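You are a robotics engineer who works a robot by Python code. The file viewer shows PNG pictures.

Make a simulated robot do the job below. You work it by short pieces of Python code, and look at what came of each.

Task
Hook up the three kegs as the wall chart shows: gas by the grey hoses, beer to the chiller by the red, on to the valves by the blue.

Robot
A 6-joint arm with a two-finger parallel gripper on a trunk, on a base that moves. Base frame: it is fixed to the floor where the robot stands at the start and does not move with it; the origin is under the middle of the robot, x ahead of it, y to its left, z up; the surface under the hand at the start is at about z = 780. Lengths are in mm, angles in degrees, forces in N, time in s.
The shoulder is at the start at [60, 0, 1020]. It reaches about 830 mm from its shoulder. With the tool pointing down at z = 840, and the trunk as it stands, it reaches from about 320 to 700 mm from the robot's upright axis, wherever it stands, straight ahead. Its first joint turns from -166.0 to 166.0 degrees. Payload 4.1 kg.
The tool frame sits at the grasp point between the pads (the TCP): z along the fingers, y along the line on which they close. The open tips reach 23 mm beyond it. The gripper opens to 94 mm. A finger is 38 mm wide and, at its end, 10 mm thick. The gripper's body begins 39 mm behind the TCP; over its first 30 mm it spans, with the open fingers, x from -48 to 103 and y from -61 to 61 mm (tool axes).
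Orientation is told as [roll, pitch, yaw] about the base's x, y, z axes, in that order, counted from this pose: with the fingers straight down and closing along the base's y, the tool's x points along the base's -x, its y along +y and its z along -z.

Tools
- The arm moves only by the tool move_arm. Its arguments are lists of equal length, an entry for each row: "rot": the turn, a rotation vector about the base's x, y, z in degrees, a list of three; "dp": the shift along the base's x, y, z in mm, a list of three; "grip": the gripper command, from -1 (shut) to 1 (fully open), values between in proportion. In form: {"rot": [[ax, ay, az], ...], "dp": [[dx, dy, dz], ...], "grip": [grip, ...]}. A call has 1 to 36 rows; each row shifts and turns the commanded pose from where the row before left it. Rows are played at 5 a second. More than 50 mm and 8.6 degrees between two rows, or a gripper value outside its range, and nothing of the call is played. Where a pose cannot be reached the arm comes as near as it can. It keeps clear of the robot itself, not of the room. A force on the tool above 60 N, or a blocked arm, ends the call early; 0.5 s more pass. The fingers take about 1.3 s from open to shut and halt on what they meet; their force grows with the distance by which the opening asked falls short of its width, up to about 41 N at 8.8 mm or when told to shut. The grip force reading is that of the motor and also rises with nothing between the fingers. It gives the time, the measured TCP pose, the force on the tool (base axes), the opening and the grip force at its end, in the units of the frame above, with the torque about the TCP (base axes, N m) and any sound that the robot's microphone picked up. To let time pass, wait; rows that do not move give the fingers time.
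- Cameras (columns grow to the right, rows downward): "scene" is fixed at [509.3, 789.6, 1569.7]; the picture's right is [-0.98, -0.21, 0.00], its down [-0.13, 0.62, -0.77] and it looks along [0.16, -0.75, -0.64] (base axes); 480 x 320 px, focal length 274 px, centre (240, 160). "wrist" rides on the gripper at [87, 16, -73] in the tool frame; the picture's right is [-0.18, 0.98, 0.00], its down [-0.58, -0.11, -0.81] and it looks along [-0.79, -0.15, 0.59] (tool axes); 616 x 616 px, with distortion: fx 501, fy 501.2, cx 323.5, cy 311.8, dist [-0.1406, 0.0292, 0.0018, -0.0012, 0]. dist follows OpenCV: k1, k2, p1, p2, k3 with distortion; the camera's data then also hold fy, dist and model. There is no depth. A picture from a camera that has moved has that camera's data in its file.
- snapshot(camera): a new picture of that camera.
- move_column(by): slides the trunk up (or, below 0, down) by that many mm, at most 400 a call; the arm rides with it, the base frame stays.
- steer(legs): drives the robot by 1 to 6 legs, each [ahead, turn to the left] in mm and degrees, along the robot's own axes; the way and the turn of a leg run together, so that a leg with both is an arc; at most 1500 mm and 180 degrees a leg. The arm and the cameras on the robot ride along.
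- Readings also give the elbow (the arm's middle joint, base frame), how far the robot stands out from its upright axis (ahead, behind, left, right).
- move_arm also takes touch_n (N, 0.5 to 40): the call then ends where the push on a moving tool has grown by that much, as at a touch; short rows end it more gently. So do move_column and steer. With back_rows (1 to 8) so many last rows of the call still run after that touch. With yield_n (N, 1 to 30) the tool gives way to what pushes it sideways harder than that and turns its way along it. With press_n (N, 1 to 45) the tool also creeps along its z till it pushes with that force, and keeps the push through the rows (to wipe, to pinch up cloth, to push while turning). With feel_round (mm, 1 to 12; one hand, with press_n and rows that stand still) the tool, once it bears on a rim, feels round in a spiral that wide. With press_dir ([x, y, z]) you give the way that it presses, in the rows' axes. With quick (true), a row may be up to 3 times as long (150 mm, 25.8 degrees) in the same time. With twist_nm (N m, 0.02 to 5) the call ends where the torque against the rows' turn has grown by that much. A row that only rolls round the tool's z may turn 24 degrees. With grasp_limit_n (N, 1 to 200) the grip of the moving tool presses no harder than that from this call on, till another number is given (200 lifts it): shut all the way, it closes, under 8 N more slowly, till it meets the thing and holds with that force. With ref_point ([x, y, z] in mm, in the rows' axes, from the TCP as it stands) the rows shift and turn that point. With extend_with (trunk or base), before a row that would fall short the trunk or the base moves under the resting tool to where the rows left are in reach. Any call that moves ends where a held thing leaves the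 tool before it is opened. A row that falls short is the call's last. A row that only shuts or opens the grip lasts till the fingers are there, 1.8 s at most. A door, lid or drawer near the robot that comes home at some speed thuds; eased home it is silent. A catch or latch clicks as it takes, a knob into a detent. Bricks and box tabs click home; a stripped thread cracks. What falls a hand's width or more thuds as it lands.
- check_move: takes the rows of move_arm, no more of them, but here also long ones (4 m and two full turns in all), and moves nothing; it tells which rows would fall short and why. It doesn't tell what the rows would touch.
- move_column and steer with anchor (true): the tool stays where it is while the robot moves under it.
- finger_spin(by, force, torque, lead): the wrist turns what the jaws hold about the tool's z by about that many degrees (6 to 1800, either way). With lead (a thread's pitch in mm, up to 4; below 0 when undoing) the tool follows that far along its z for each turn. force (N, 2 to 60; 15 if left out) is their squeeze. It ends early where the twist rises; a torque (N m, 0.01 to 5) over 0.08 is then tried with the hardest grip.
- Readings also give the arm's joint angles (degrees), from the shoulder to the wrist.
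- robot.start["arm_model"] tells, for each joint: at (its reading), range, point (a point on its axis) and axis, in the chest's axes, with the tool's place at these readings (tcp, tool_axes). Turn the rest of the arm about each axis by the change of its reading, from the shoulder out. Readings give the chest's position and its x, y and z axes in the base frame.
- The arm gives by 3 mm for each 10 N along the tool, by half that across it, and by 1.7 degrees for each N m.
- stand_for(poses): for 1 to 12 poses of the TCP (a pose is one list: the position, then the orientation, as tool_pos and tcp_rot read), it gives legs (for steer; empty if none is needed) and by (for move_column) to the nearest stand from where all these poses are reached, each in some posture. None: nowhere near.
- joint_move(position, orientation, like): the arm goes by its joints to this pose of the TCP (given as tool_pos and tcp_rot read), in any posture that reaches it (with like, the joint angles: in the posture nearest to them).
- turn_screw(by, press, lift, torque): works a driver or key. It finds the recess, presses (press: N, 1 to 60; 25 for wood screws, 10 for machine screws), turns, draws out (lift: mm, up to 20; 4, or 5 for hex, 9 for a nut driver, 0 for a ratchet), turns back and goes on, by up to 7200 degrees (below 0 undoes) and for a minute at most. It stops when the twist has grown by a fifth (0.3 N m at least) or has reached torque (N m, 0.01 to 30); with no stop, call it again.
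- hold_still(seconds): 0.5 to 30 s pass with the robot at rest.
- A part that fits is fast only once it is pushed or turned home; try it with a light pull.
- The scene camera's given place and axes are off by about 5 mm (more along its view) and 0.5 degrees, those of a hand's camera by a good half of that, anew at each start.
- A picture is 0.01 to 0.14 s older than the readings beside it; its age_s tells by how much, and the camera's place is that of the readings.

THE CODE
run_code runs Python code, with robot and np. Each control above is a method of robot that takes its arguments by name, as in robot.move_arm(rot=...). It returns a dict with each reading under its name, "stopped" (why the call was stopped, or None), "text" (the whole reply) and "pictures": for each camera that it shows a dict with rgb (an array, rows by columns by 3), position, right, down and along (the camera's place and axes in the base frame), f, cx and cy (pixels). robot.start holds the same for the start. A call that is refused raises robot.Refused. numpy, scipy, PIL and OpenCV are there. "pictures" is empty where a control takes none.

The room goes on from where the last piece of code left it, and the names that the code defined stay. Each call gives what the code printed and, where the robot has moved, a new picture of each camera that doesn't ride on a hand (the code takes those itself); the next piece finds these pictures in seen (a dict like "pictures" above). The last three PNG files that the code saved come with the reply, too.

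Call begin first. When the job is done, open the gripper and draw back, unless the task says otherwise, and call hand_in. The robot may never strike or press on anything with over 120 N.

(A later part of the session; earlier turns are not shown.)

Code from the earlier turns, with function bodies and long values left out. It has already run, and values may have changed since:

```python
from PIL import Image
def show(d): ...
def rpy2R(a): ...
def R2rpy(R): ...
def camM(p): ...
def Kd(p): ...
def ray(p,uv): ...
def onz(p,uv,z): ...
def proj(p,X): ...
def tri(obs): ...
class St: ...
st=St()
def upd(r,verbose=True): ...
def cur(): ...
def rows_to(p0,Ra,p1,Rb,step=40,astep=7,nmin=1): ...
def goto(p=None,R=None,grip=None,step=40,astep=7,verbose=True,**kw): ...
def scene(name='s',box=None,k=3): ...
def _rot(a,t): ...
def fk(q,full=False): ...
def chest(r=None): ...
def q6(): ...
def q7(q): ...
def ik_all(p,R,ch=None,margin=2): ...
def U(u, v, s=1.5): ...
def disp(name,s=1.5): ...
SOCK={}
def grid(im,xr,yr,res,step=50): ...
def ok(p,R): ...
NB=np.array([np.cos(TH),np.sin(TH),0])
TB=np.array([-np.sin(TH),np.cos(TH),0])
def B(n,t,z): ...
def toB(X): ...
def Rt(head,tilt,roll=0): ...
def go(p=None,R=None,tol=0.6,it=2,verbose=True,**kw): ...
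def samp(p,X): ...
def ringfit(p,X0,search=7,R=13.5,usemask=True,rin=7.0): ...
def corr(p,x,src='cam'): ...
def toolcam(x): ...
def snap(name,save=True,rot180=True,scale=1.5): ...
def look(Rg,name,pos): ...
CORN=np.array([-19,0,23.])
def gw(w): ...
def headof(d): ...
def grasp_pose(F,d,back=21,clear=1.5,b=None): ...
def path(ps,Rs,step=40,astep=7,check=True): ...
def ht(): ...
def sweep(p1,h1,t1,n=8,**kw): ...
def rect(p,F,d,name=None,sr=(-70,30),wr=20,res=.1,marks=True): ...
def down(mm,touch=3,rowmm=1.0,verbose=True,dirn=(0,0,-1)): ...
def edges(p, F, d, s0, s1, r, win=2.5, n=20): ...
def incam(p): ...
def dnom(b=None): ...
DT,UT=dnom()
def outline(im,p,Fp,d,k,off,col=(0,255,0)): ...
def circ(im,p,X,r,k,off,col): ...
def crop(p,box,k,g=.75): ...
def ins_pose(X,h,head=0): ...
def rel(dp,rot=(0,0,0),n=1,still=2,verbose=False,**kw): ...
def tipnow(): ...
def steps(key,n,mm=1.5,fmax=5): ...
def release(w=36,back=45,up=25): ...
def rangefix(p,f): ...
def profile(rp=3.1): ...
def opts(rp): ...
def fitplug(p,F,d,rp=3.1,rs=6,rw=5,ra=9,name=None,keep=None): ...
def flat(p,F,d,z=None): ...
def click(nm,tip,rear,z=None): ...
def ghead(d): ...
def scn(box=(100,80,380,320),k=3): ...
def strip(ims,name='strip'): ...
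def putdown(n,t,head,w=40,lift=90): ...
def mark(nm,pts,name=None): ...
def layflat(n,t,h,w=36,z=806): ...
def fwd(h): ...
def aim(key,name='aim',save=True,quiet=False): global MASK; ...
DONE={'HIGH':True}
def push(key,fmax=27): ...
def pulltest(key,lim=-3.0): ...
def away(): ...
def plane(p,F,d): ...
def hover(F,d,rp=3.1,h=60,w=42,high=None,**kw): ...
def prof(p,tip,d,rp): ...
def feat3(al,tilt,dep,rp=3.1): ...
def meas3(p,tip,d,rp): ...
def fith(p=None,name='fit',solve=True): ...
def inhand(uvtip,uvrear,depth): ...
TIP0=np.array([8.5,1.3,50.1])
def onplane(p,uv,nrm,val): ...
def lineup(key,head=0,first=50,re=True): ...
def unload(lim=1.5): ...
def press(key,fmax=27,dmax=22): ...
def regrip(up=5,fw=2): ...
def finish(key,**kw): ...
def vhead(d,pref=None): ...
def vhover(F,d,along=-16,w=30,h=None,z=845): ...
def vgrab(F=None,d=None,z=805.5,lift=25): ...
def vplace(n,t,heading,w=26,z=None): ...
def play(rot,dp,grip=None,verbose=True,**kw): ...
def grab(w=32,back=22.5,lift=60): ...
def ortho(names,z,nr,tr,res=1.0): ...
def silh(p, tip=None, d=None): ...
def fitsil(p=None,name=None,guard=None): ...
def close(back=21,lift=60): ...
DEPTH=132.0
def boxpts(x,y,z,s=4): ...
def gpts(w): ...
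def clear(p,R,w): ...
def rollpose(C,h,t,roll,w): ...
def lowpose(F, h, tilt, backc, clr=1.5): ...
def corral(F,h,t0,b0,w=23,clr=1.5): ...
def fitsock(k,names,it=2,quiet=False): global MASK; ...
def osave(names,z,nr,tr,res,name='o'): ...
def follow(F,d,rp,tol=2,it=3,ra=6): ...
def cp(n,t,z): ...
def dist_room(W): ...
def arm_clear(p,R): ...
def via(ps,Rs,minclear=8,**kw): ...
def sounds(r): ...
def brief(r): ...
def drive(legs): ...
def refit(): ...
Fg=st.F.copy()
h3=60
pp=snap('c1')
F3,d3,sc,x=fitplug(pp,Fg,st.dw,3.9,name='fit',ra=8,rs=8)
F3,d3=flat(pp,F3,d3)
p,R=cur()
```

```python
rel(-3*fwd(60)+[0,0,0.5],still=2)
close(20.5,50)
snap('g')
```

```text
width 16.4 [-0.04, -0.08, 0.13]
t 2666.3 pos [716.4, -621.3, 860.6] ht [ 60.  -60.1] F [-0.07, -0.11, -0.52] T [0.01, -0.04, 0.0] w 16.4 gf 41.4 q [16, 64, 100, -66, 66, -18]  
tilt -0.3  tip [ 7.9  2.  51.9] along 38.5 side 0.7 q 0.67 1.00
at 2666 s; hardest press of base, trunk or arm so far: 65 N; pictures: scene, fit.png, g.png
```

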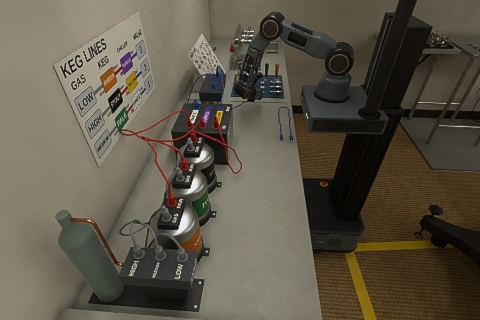

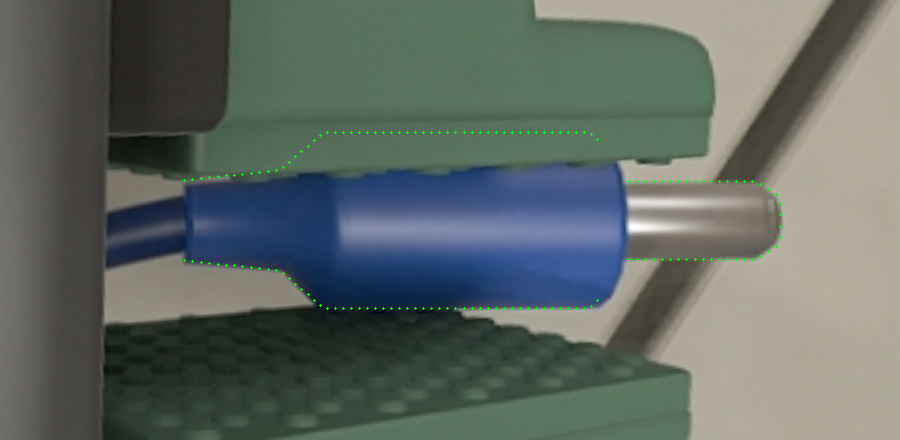

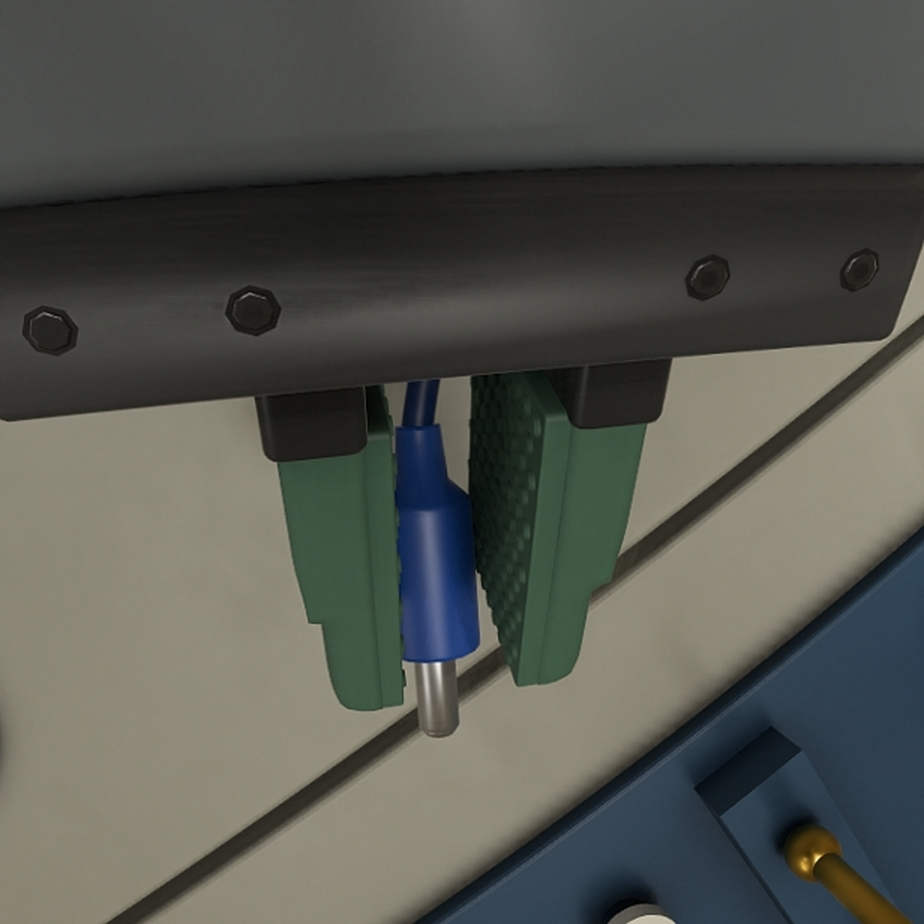

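```python
r=sweep(B(620,-650,1000),45,-45,step=15,touch_n=3)
if not r['stopped']: r=sweep(B(650,-580,1200),15,0,step=15,touch_n=3)
a=scn((160,0,330,180),4)
if not r['stopped']: r=sweep(B(780,-580,1430),0,45,step=15,touch_n=3)
b=scn((160,0,330,180),4)
strip([a,b])
```

```text
B [ 616.6 -651.6  998.7] t 2673.2 pos [699.3, -561.9, 998.7] ht [ 45.1 -45.4] F [0.08, -0.23, 0.14] T [0.0, -0.01, -0.01] w 16.4 gf 40.7 q [14, 36, 110, -40, 68, -30]  
B [ 651.4 -581.6 1201.8] t 2682.4 pos [724.3, -487.8, 1201.8] ht [14.8  0.1] F [-0.16, 0.23, -0.33] T [-0.02, -0.01, 0.01] w 16.4 gf 40.3 q [18, 3, 108, 0, 69, -31]  
B [ 780.4 -578.  1428.8] t 2693.5 pos [851.6, -466.7, 1428.8] ht [-0.5 45. ] F [0.1, -0.4, -0.36] T [0.02, 0.0, 0.01] w 16.4 gf 41.1 q [17, 4, 77, 13, 56, -18]
at 2694 s; hardest press of base, trunk or arm so far: 65 N; pictures: scene, strip.png
```

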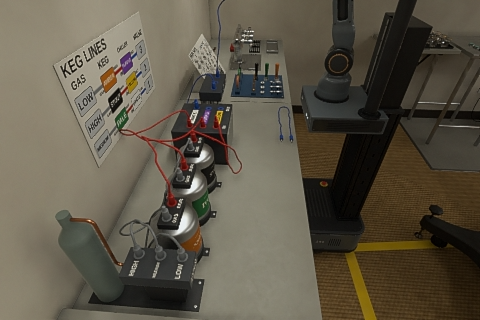

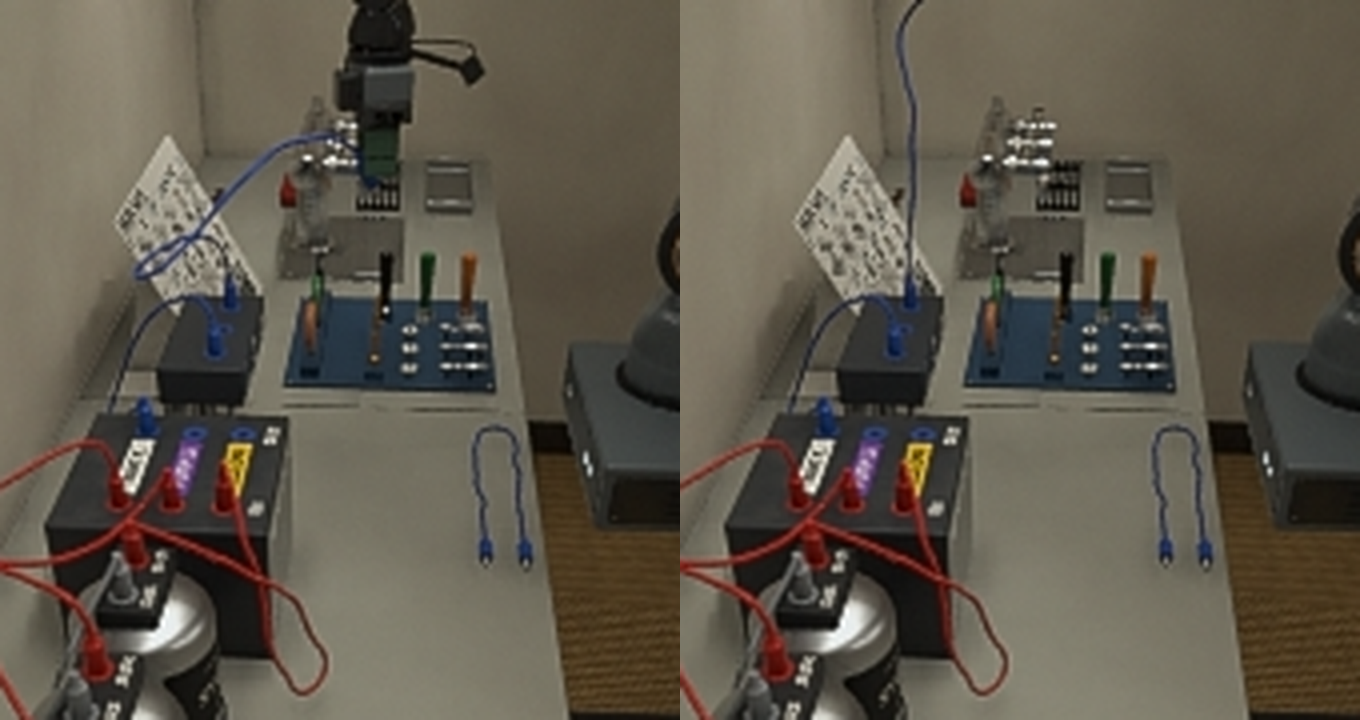

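```python
r=sweep(B(900,-520,1390),0,65,step=15,touch_n=3)
if not r['stopped']: r=sweep(B(935,-440,1240),0,55,step=15,touch_n=3)
a=scn((160,0,330,180),4)
if not r['stopped']: r=sweep(B(870,-385,1120),0,38,step=15,touch_n=3)
b=scn((160,0,330,180),4)
strip([a,b]); snap('g')
```

```text
B [ 899.4 -519.5 1391. ] t 2700.4 pos [961.6, -392.6, 1391.0] ht [ 0.1 65.4] F [-0.01, 0.07, -0.14] T [0.01, 0.01, 0.01] w 16.4 gf 41.3 q [7, 15, 78, 14, 22, -15]  
B [ 935.6 -440.2 1240. ] t 2708.1 pos [986.7, -309.2, 1240.0] ht [-0.5 55. ] F [-0.21, 0.16, -0.05] T [0.05, 0.03, 0.01] w 16.4 gf 40.9 q [-3, 27, 82, -13, 17, 15]  
B [ 868.8 -384.  1119.8] t 2715.2 pos [912.9, -262.5, 1119.8] ht [ 0.1 38. ] F [-0.06, -0.28, -0.31] T [0.01, 0.03, 0.03] w 16.4 gf 41.5 q [-9, 28, 94, -18, 21, 26]
at 2716 s; hardest press of base, trunk or arm so far: 65 N; pictures: scene, strip.png, g.png
```

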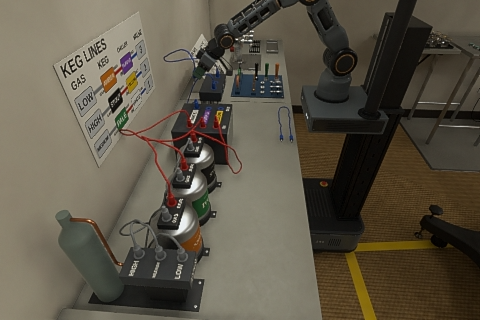

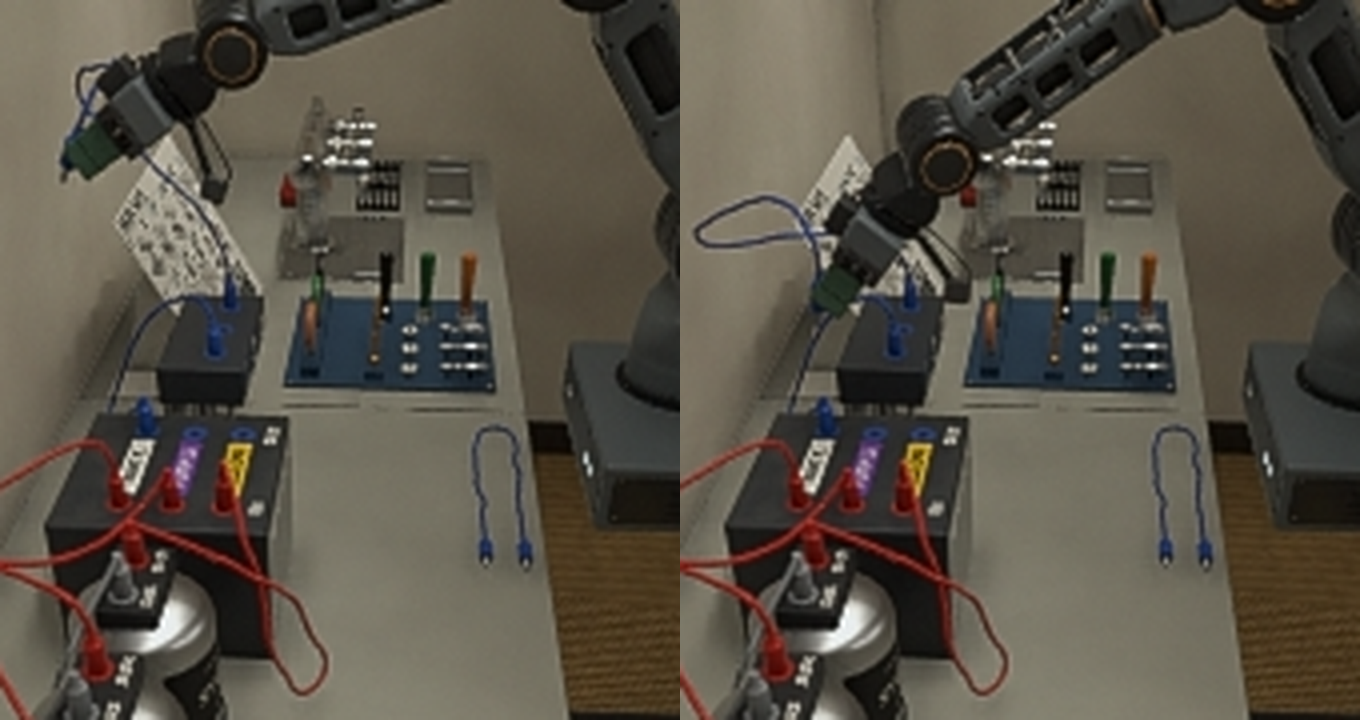

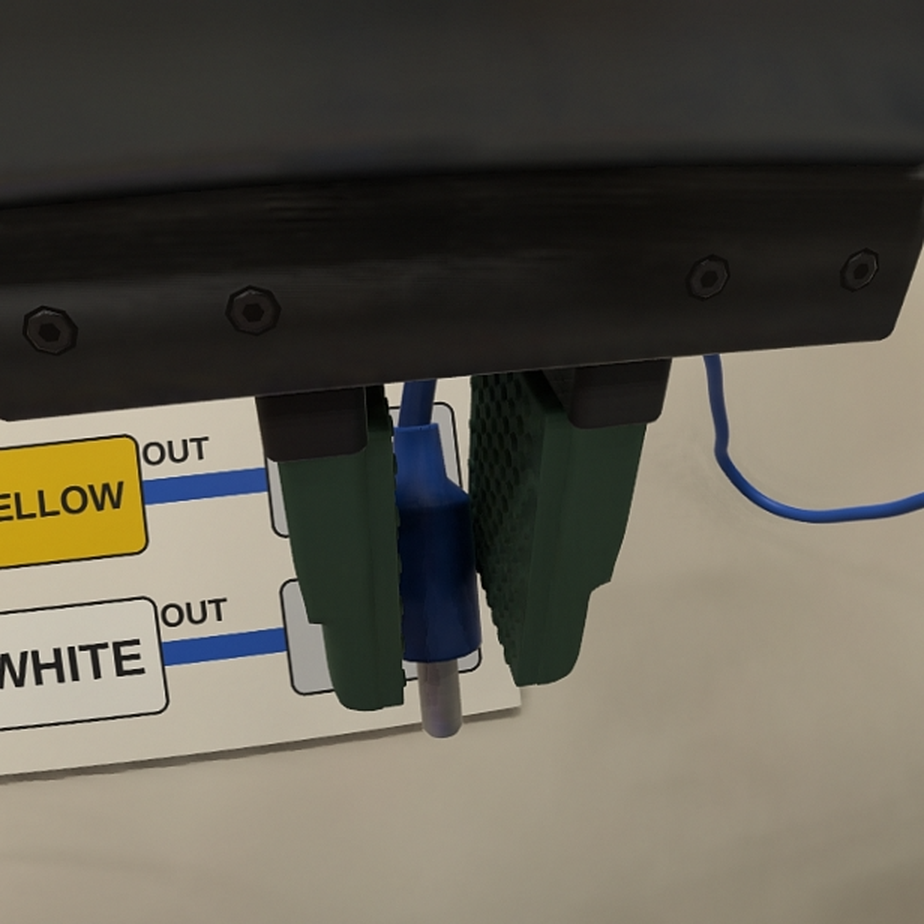

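```python
SOCK['Pu_out']=B(844,-379.6,949.3)
via(*zip(ins_pose(SOCK['Pu_out'],55,0)),step=12,touch_n=3)
lineup('Pu_out',head=0,first=0,re=True)
snap('g')
```

```text
B [ 826.2 -383.  1052.6] t 2719.5 pos [870.5, -267.3, 1052.6] ht [ 0.1 29.7] F [0.05, -0.07, -0.05] T [-0.02, 0.03, -0.03] w 16.4 gf 40.6 q [-10, 30, 102, -18, 19, 27]  
tilt 0.1  tip [ 8.1  1.4 51.9] along 38.6 side -0.1 q 0.82 1.09
ring (array([ 844.2, -381.3,  949.9]), 'R 13.35 sc 0.87 n 72') tip-socket [ 0.5 -0.3 19.6] dir [-0.4 -0.4]
ring (array([ 843.7, -380.7,  949.6]), 'R 13.32 sc 0.84 n 72') tip-socket [ 0.3  1.4 10.6] dir [-0.5 -0.4]
ring (array([ 844.1, -379.9,  949.4]), 'R 13.28 sc 0.75 n 61') tip-socket [ 0.7 -1.   5. ] dir [-0.4 -0.4]
at 2724 s; hardest press of base, trunk or arm so far: 65 N; pictures: scene, aim.png, g.png
```

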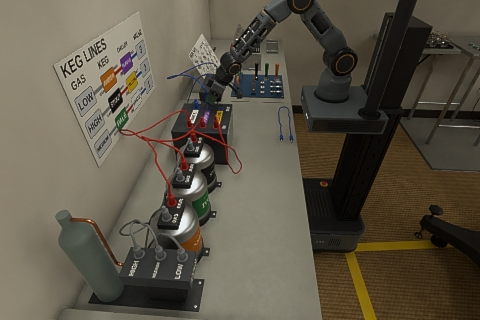

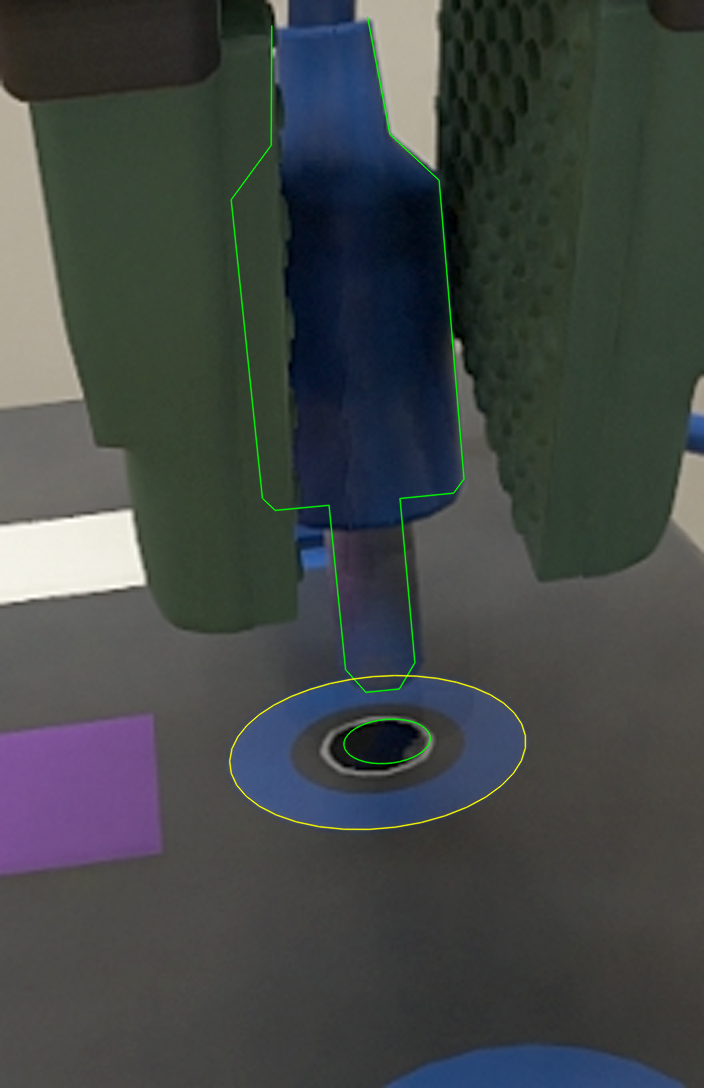

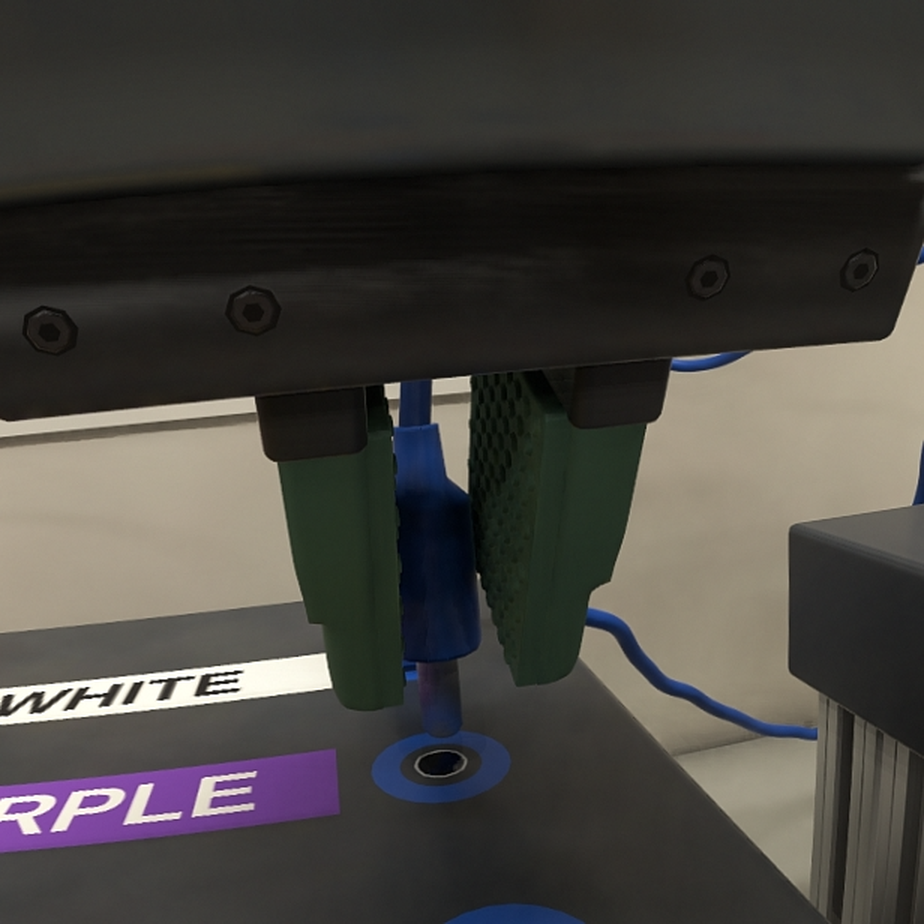

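```python
print(finish('Pu_out',w=32,back=40,up=40))
scn((160,20,330,200),5).save('s.png')
```

```text
ring (array([ 843.1, -380.4,  949.8]), 'R 13.36 sc 0.68 n 59') tip-socket [-0.2 -0.9  2.9] dir [-0.4 -0.4]
-0.9:[0, 0, -1] -0.9:[0, 0, 0] -0.8:[0, 0, 2] -0.6:[-1, -1, 8]
NOT SEATED
False
at 2729 s; hardest press of base, trunk or arm so far: 65 N; pictures: scene, z.png, s.png
```

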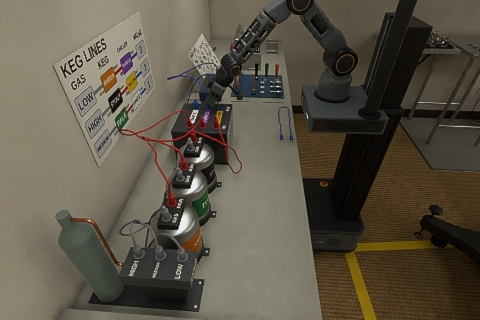

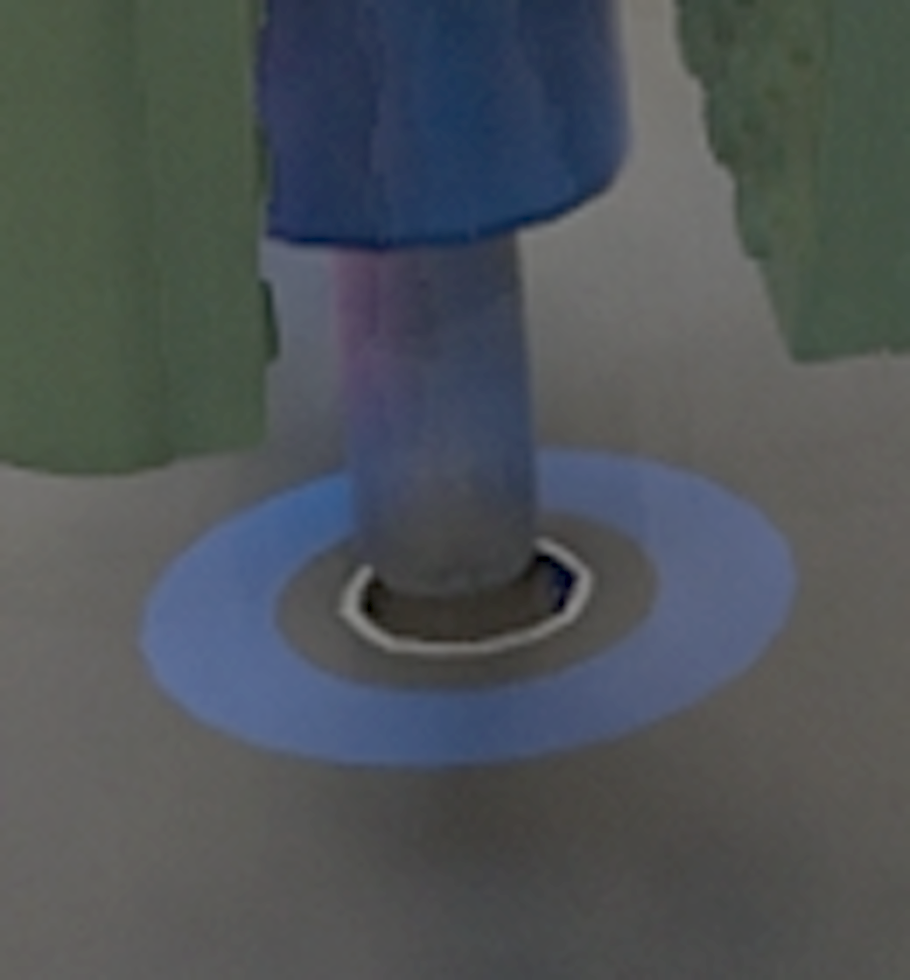

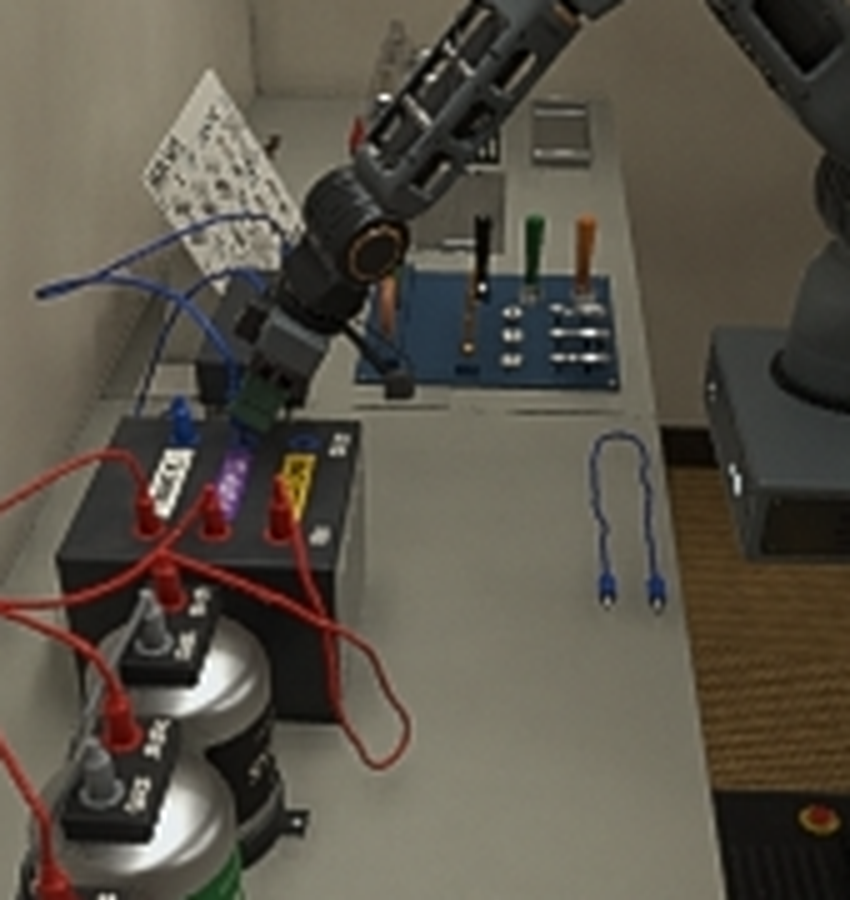

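```python
def feel(shift,up=4.5,n=10):
    rel([0,0,up],n=2); rel(shift,still=3); log=[]
    for i in range(n):
        r=rel([0,0,-1.0],still=3); f=np.array(r['mean force']); dep=st.z0-tipnow()[2]
        log.append('%.1f:%s'%(dep,np.round(toB(f),1).tolist()))
        if f[2]>4 or dep>5: break
    print(' '.join(log))
    Image.fromarray(crop(snap('z',save=False),(255,70,385,210),7,.6)[::-1,::-1]).save('z.png'); return dep>4.5
print(feel(-2.5*NB-0.5*TB))
```

```text
0.5:[1.0, -0.1, 0.9] 0.6:[1.5, 0.0, 0.8] 0.7:[2.3, -0.2, 2.4] 2.3:[3.1, -0.1, 3.2] 3.0:[2.9, -1.0, 1.6] 5.8:[2.5, -0.1, 2.5]
True
at 2736 s; hardest press of base, trunk or arm so far: 65 N; pictures: scene, z.png
```

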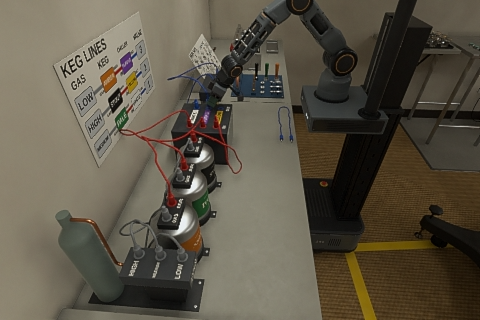

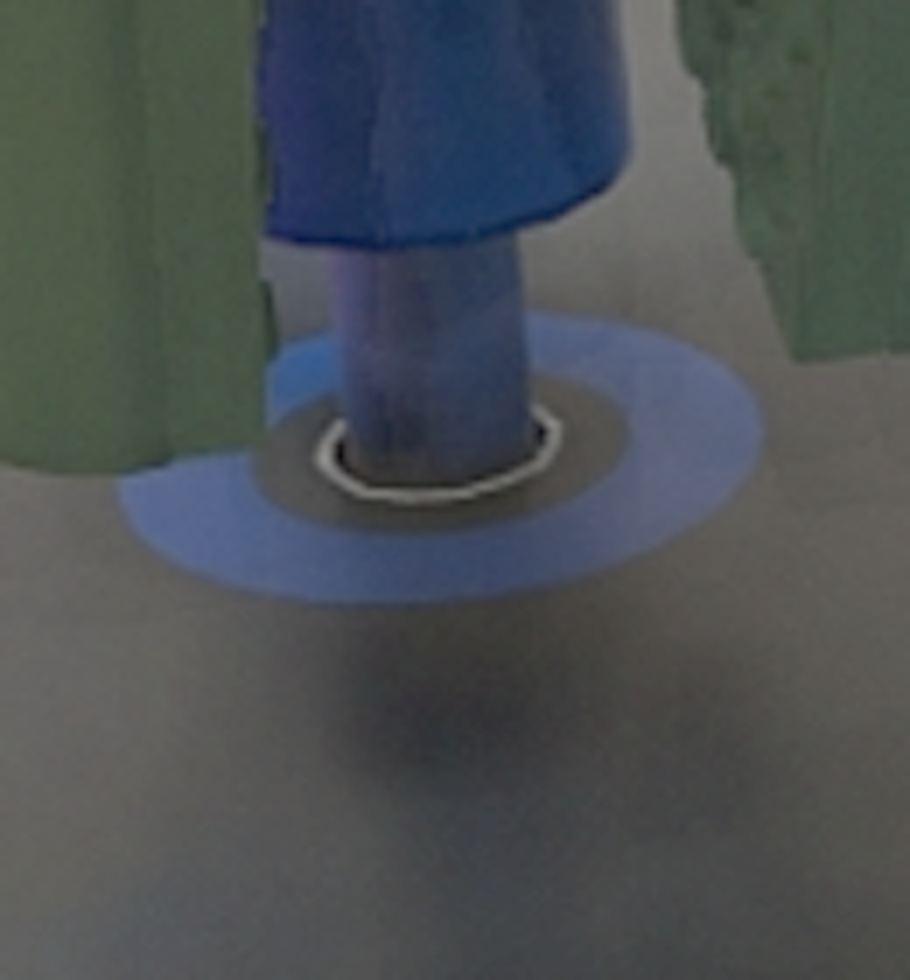

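```python
def seat(key,**kw):
    okk=press(key,fmax=20)
    if not okk and st.z0-tipnow()[2]>12: regrip(); okk=press(key,dmax=24)
    if not okk:
        Image.fromarray(crop(snap('z',save=False),(220,20,440,260),4,.6)[::-1,::-1]).save('z.png'); return False
    if not pulltest(key): print('PULL TEST FAILED'); return False
    release(**kw); snap('done'); DONE[key]=True; return True
print(seat('Pu_out',w=32,back=40,up=40))
scn((160,20,330,200),5).save('s.png')
```

```text
6.6:[2, 0, 3] 8.9:[2, 1, 3] 9.8:[1, -2, 3] 12.0:[0, -1, 5] 12.9:[-1, 0, 7] 13.2:[-1, -1, 10] 13.6:[-3, -1, 13] 16.4:[1, 0, 10] 18.0:[0, -1, 10]['heard: snap']
SNAP
home 18.4 [-0.46, -0.65, 12.57] []
pull 0.0:4.7 -0.0:2.9 -0.1:-0.5 -0.0:-4.3
t 2752.5 pos [828.8, -270.2, 1021.4] ht [-0.  29.9] F [-0.46, -0.08, 0.03] T [0.0, 0.0, -0.01] w 31.7 gf 0.1 q [-12, 28, 113, -32, 12, 43]  
True
at 2753 s; hardest press of base, trunk or arm so far: 65 N; pictures: scene, done.png, s.png
```

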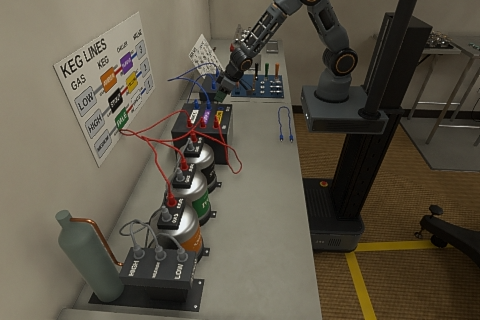

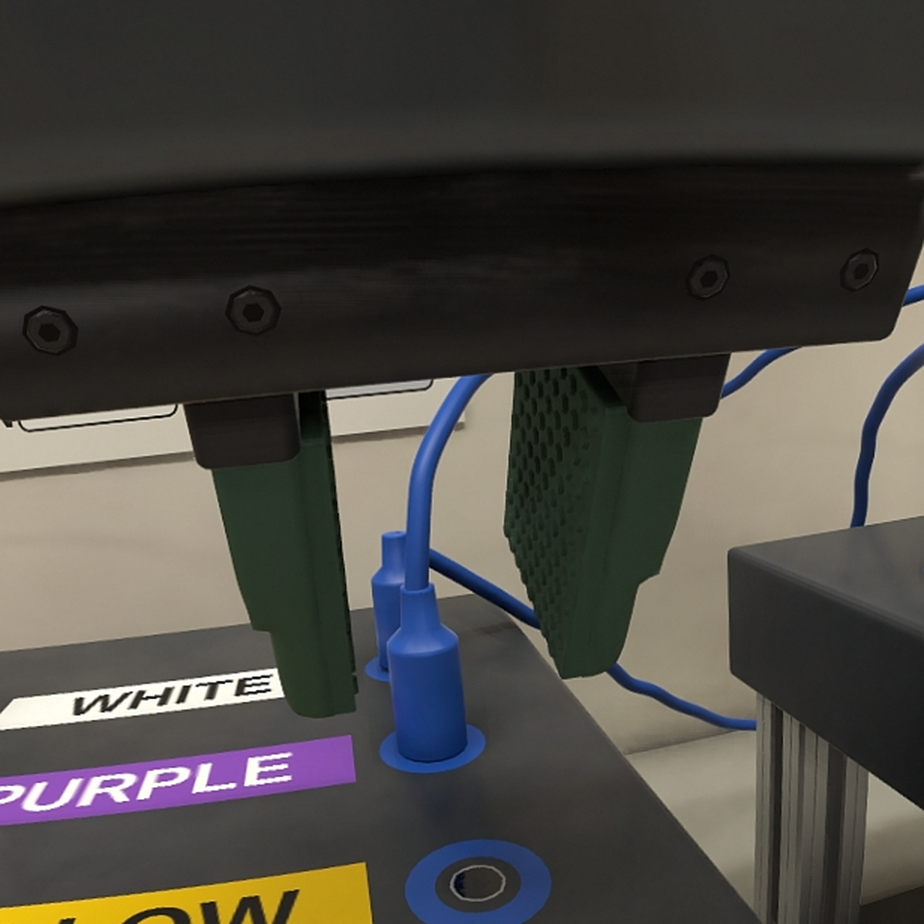

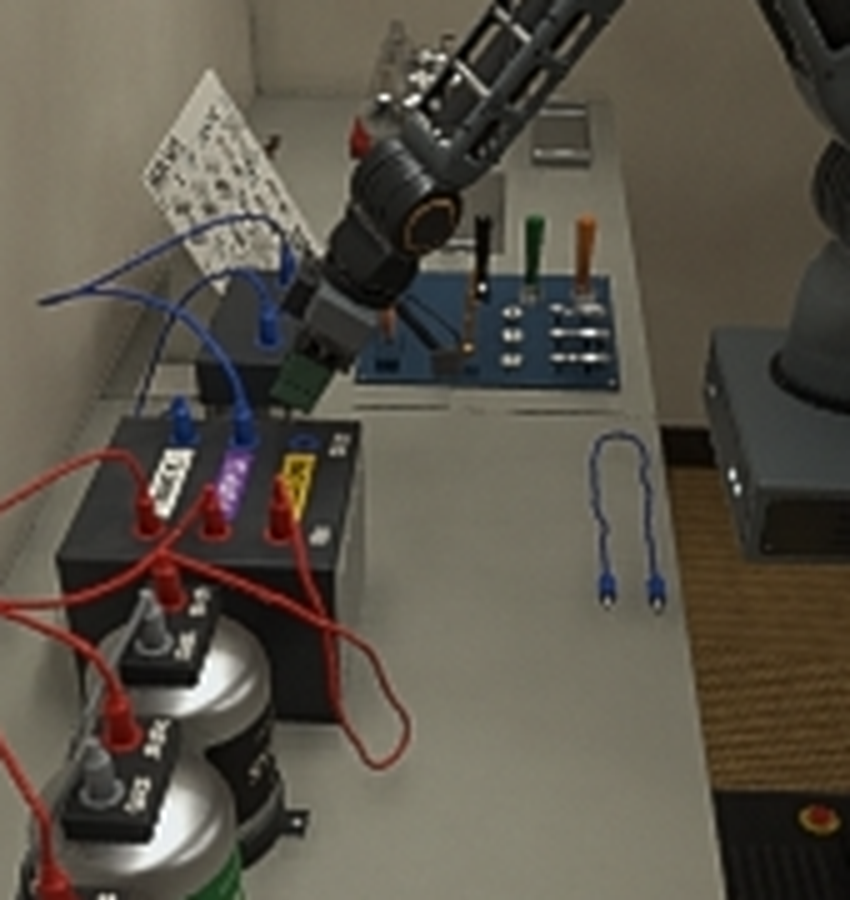

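```python
sweep(B(720,-400,1100),0,15,step=20,verbose=False)
sweep(B(620,-420,1060),-20,-10,step=25,verbose=False)
drive([[-90,0]])
sweep(B(520,-440,980),-60,-35,step=25)
snap('a1')
scn((160,20,380,260),4).save('s.png')
```

```text
t 2759.3 pos [672.9, -330.8, 1059.5] ht [-20.  -10.1] F [0.3, 0.5, 0.0] T [0.03, -0.02, -0.01] w 31.7 gf 0.0 q [-4, 26, 102, 5, 60, 23]  
[ 138.  -478.2 1153.8] [200.0, -459.8, 9.4]
B [ 521.3 -440.5  981.2] t 2761.3 pos [576.3, -365.7, 981.2] ht [-60.2 -34.8] F [-0.15, 0.05, -0.27] T [-0.01, 0.0, -0.01] w 31.7 gf 0.1 q [10, 30, 122, 33, 56, 27]
at 2761 s; hardest press of base, trunk or arm so far: 65 N; pictures: scene, a1.png, s.png
```

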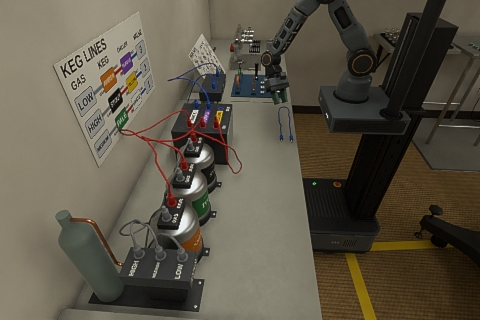

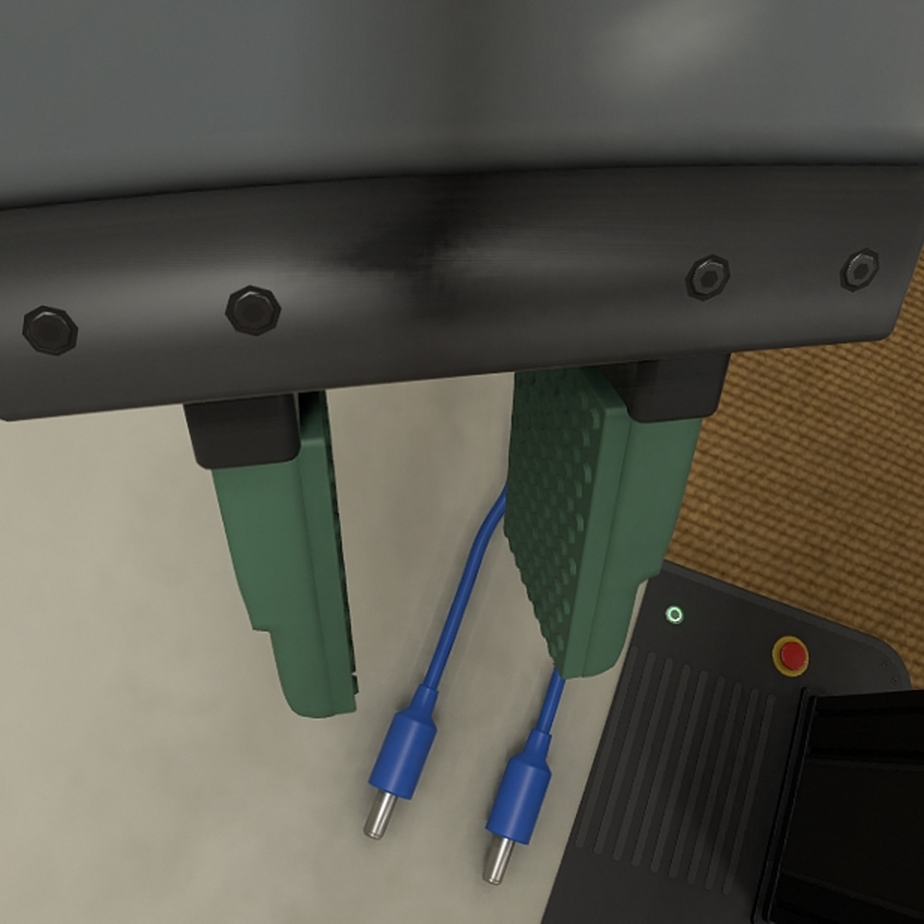

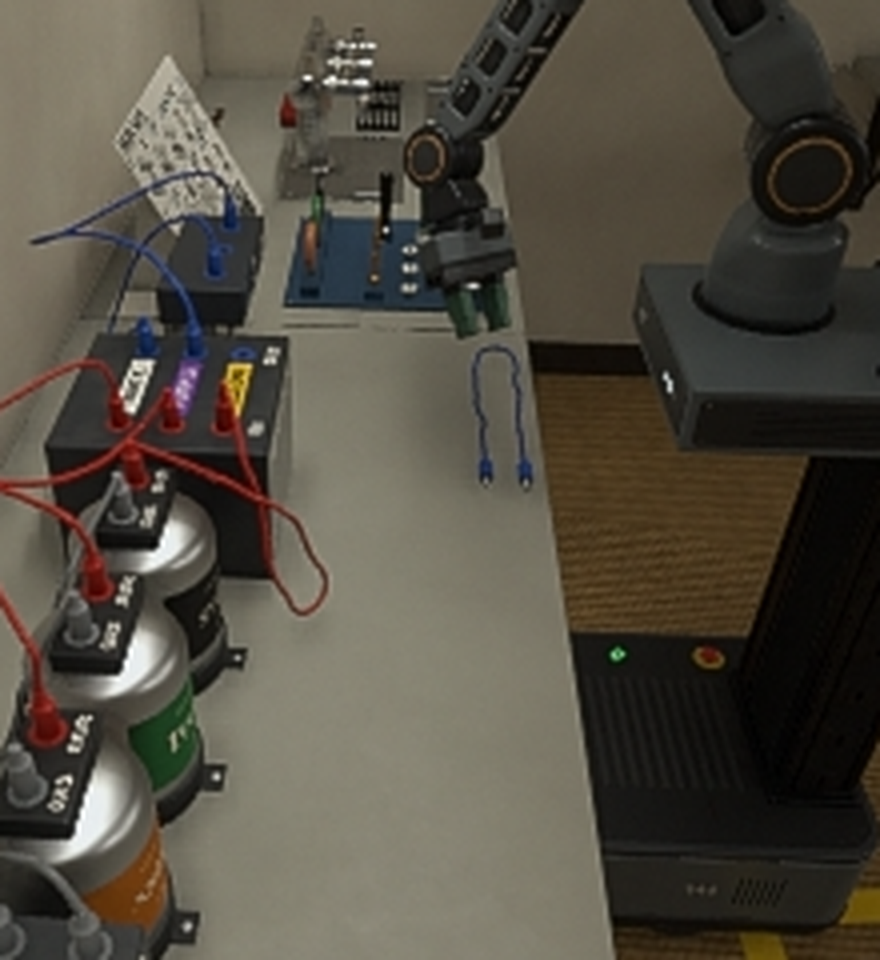

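```python
F,d=click('a1',(372,836),(428,688))
Fb,db=click('a1',(492,883),(541,732))
hover(F,d,rp=3.9,w=30)
scn((160,20,380,260),4).save('s.png')
```

```text
plug F [ 497.  -386.7  788. ] head 90.4 len 59.0
plug F [ 448.6 -386.7  788. ] head 91.1 len 59.5
fit [ 1.6 -2.7 -0.1] 0.371 [ 499.8 -385.1  788. ] 90.3
at 2765 s; hardest press of base, trunk or arm so far: 65 N; pictures: scene, hv.png, fit.png, s.png
```

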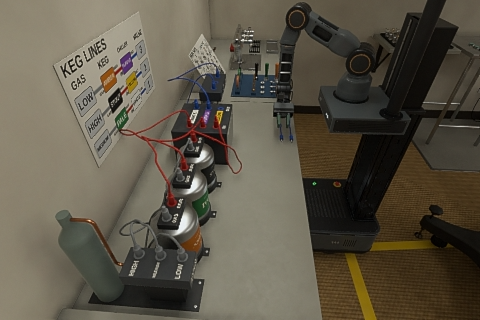

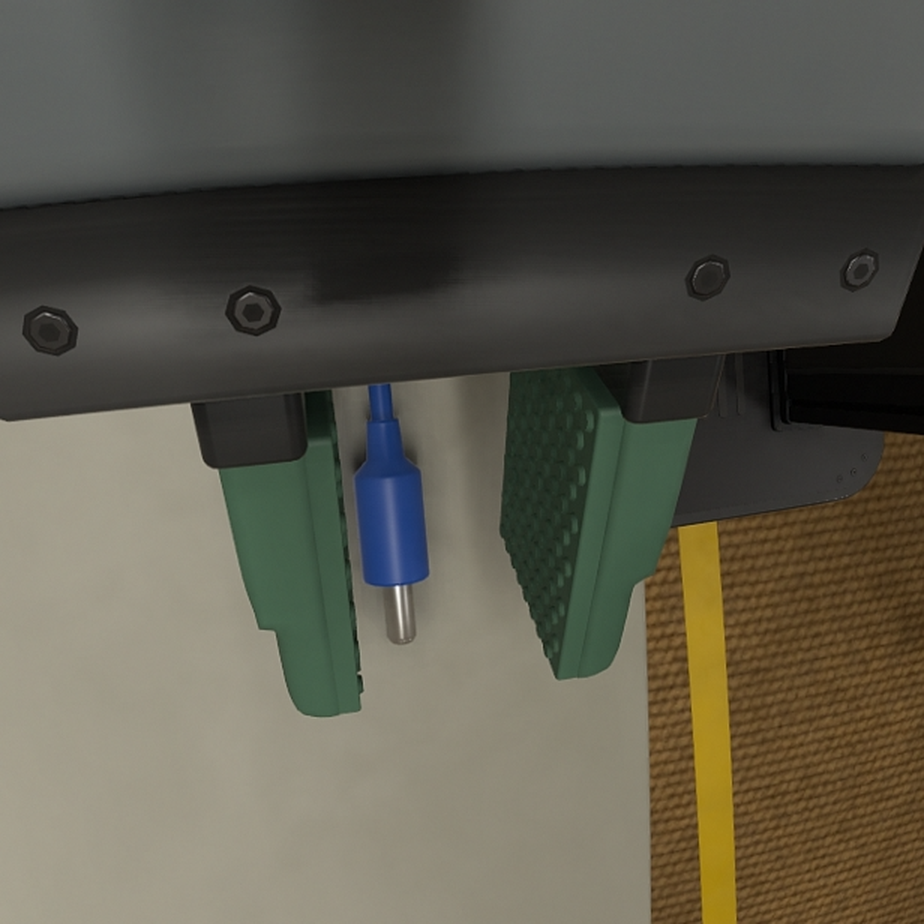

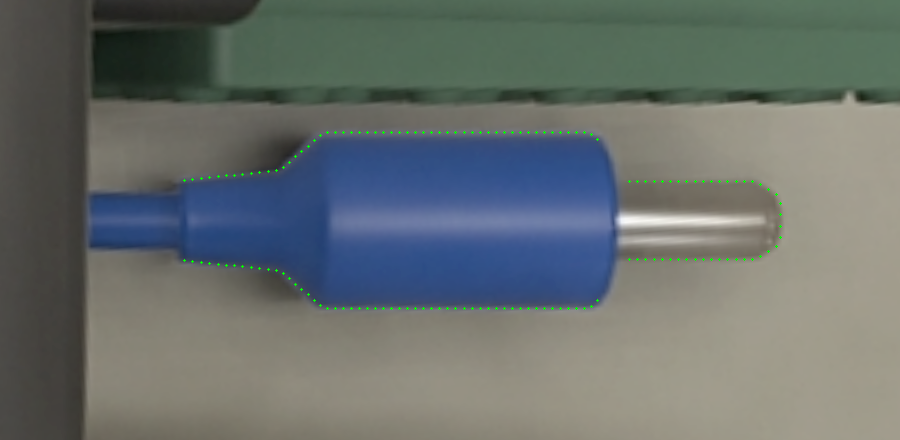

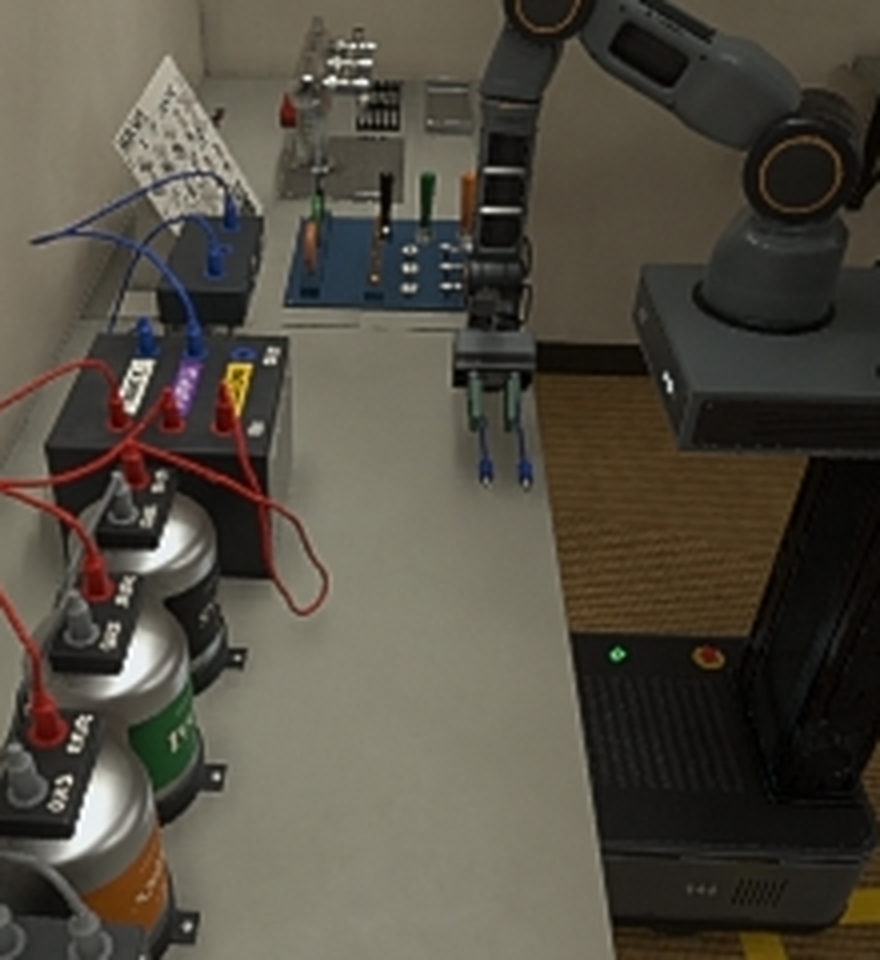

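```python
grab(w=28,back=21,lift=40)
snap('g')
```

```text
fit [-1.   0.   0.1] 0.383
  [stop] stopped in row 8: the force on the tool changed by as much a
corner z 779.2 F [-0.6, 0.6, 1.0]
width 16.2 [0.19, 0.01, 0.15]
t 2773.5 pos [552.8, -345.9, 849.6] ht [-89.6 -59.8] F [-0.02, -0.56, 0.03] T [0.01, 0.01, 0.01] w 16.2 gf 41.2 q [19, 60, 121, 73, 59, -2]  
tilt 2.1  tip [10.3  1.5 52.4] along 40.1 side -0.0 q 0.60 1.02
at 2774 s; hardest press of base, trunk or arm so far: 65 N; pictures: scene, fit.png, g.png
```

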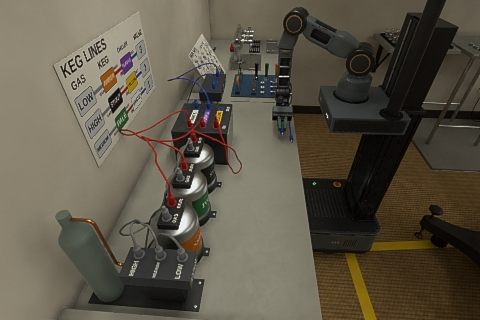

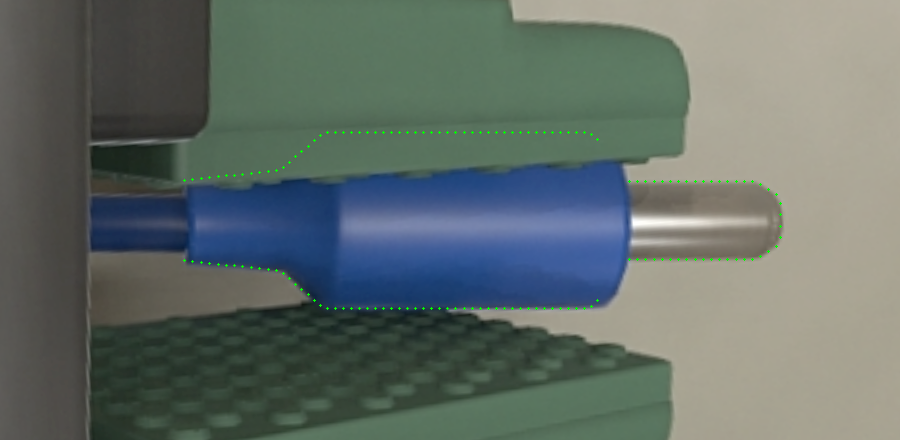

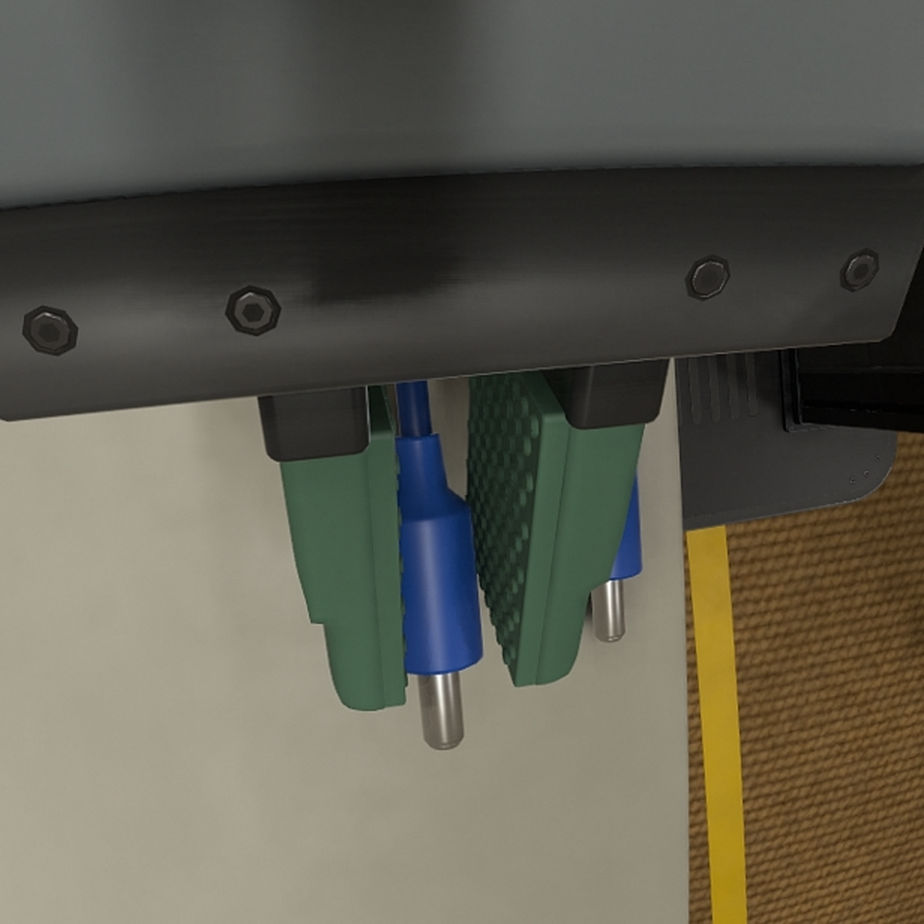

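```python
r=sweep(B(600,-400,865),-70,-58,step=12,touch_n=3)
a=scn((160,0,330,180),4)
if not r['stopped']: r=sweep(B(620,-430,1050),-55,-45,step=15,touch_n=3)
b=scn((160,0,330,180),4)
strip([a,b])
```

```text
B [ 599.1 -399.8  864.3] t 2778.1 pos [647.8, -314.8, 864.3] ht [-70.  -58.4] F [0.08, -0.09, -0.19] T [-0.01, -0.03, 0.01] w 16.2 gf 41.3 q [10, 64, 94, 53, 70, 21]  
B [ 620.5 -430.9 1050.3] t 2786.4 pos [673.2, -342.7, 1050.3] ht [-54.8 -44.8] F [0.25, -0.38, -0.78] T [0.0, 0.0, 0.0] w 16.1 gf 40.9 q [8, 38, 94, 32, 83, 34]
at 2786 s; hardest press of base, trunk or arm so far: 65 N; pictures: scene, strip.png
```

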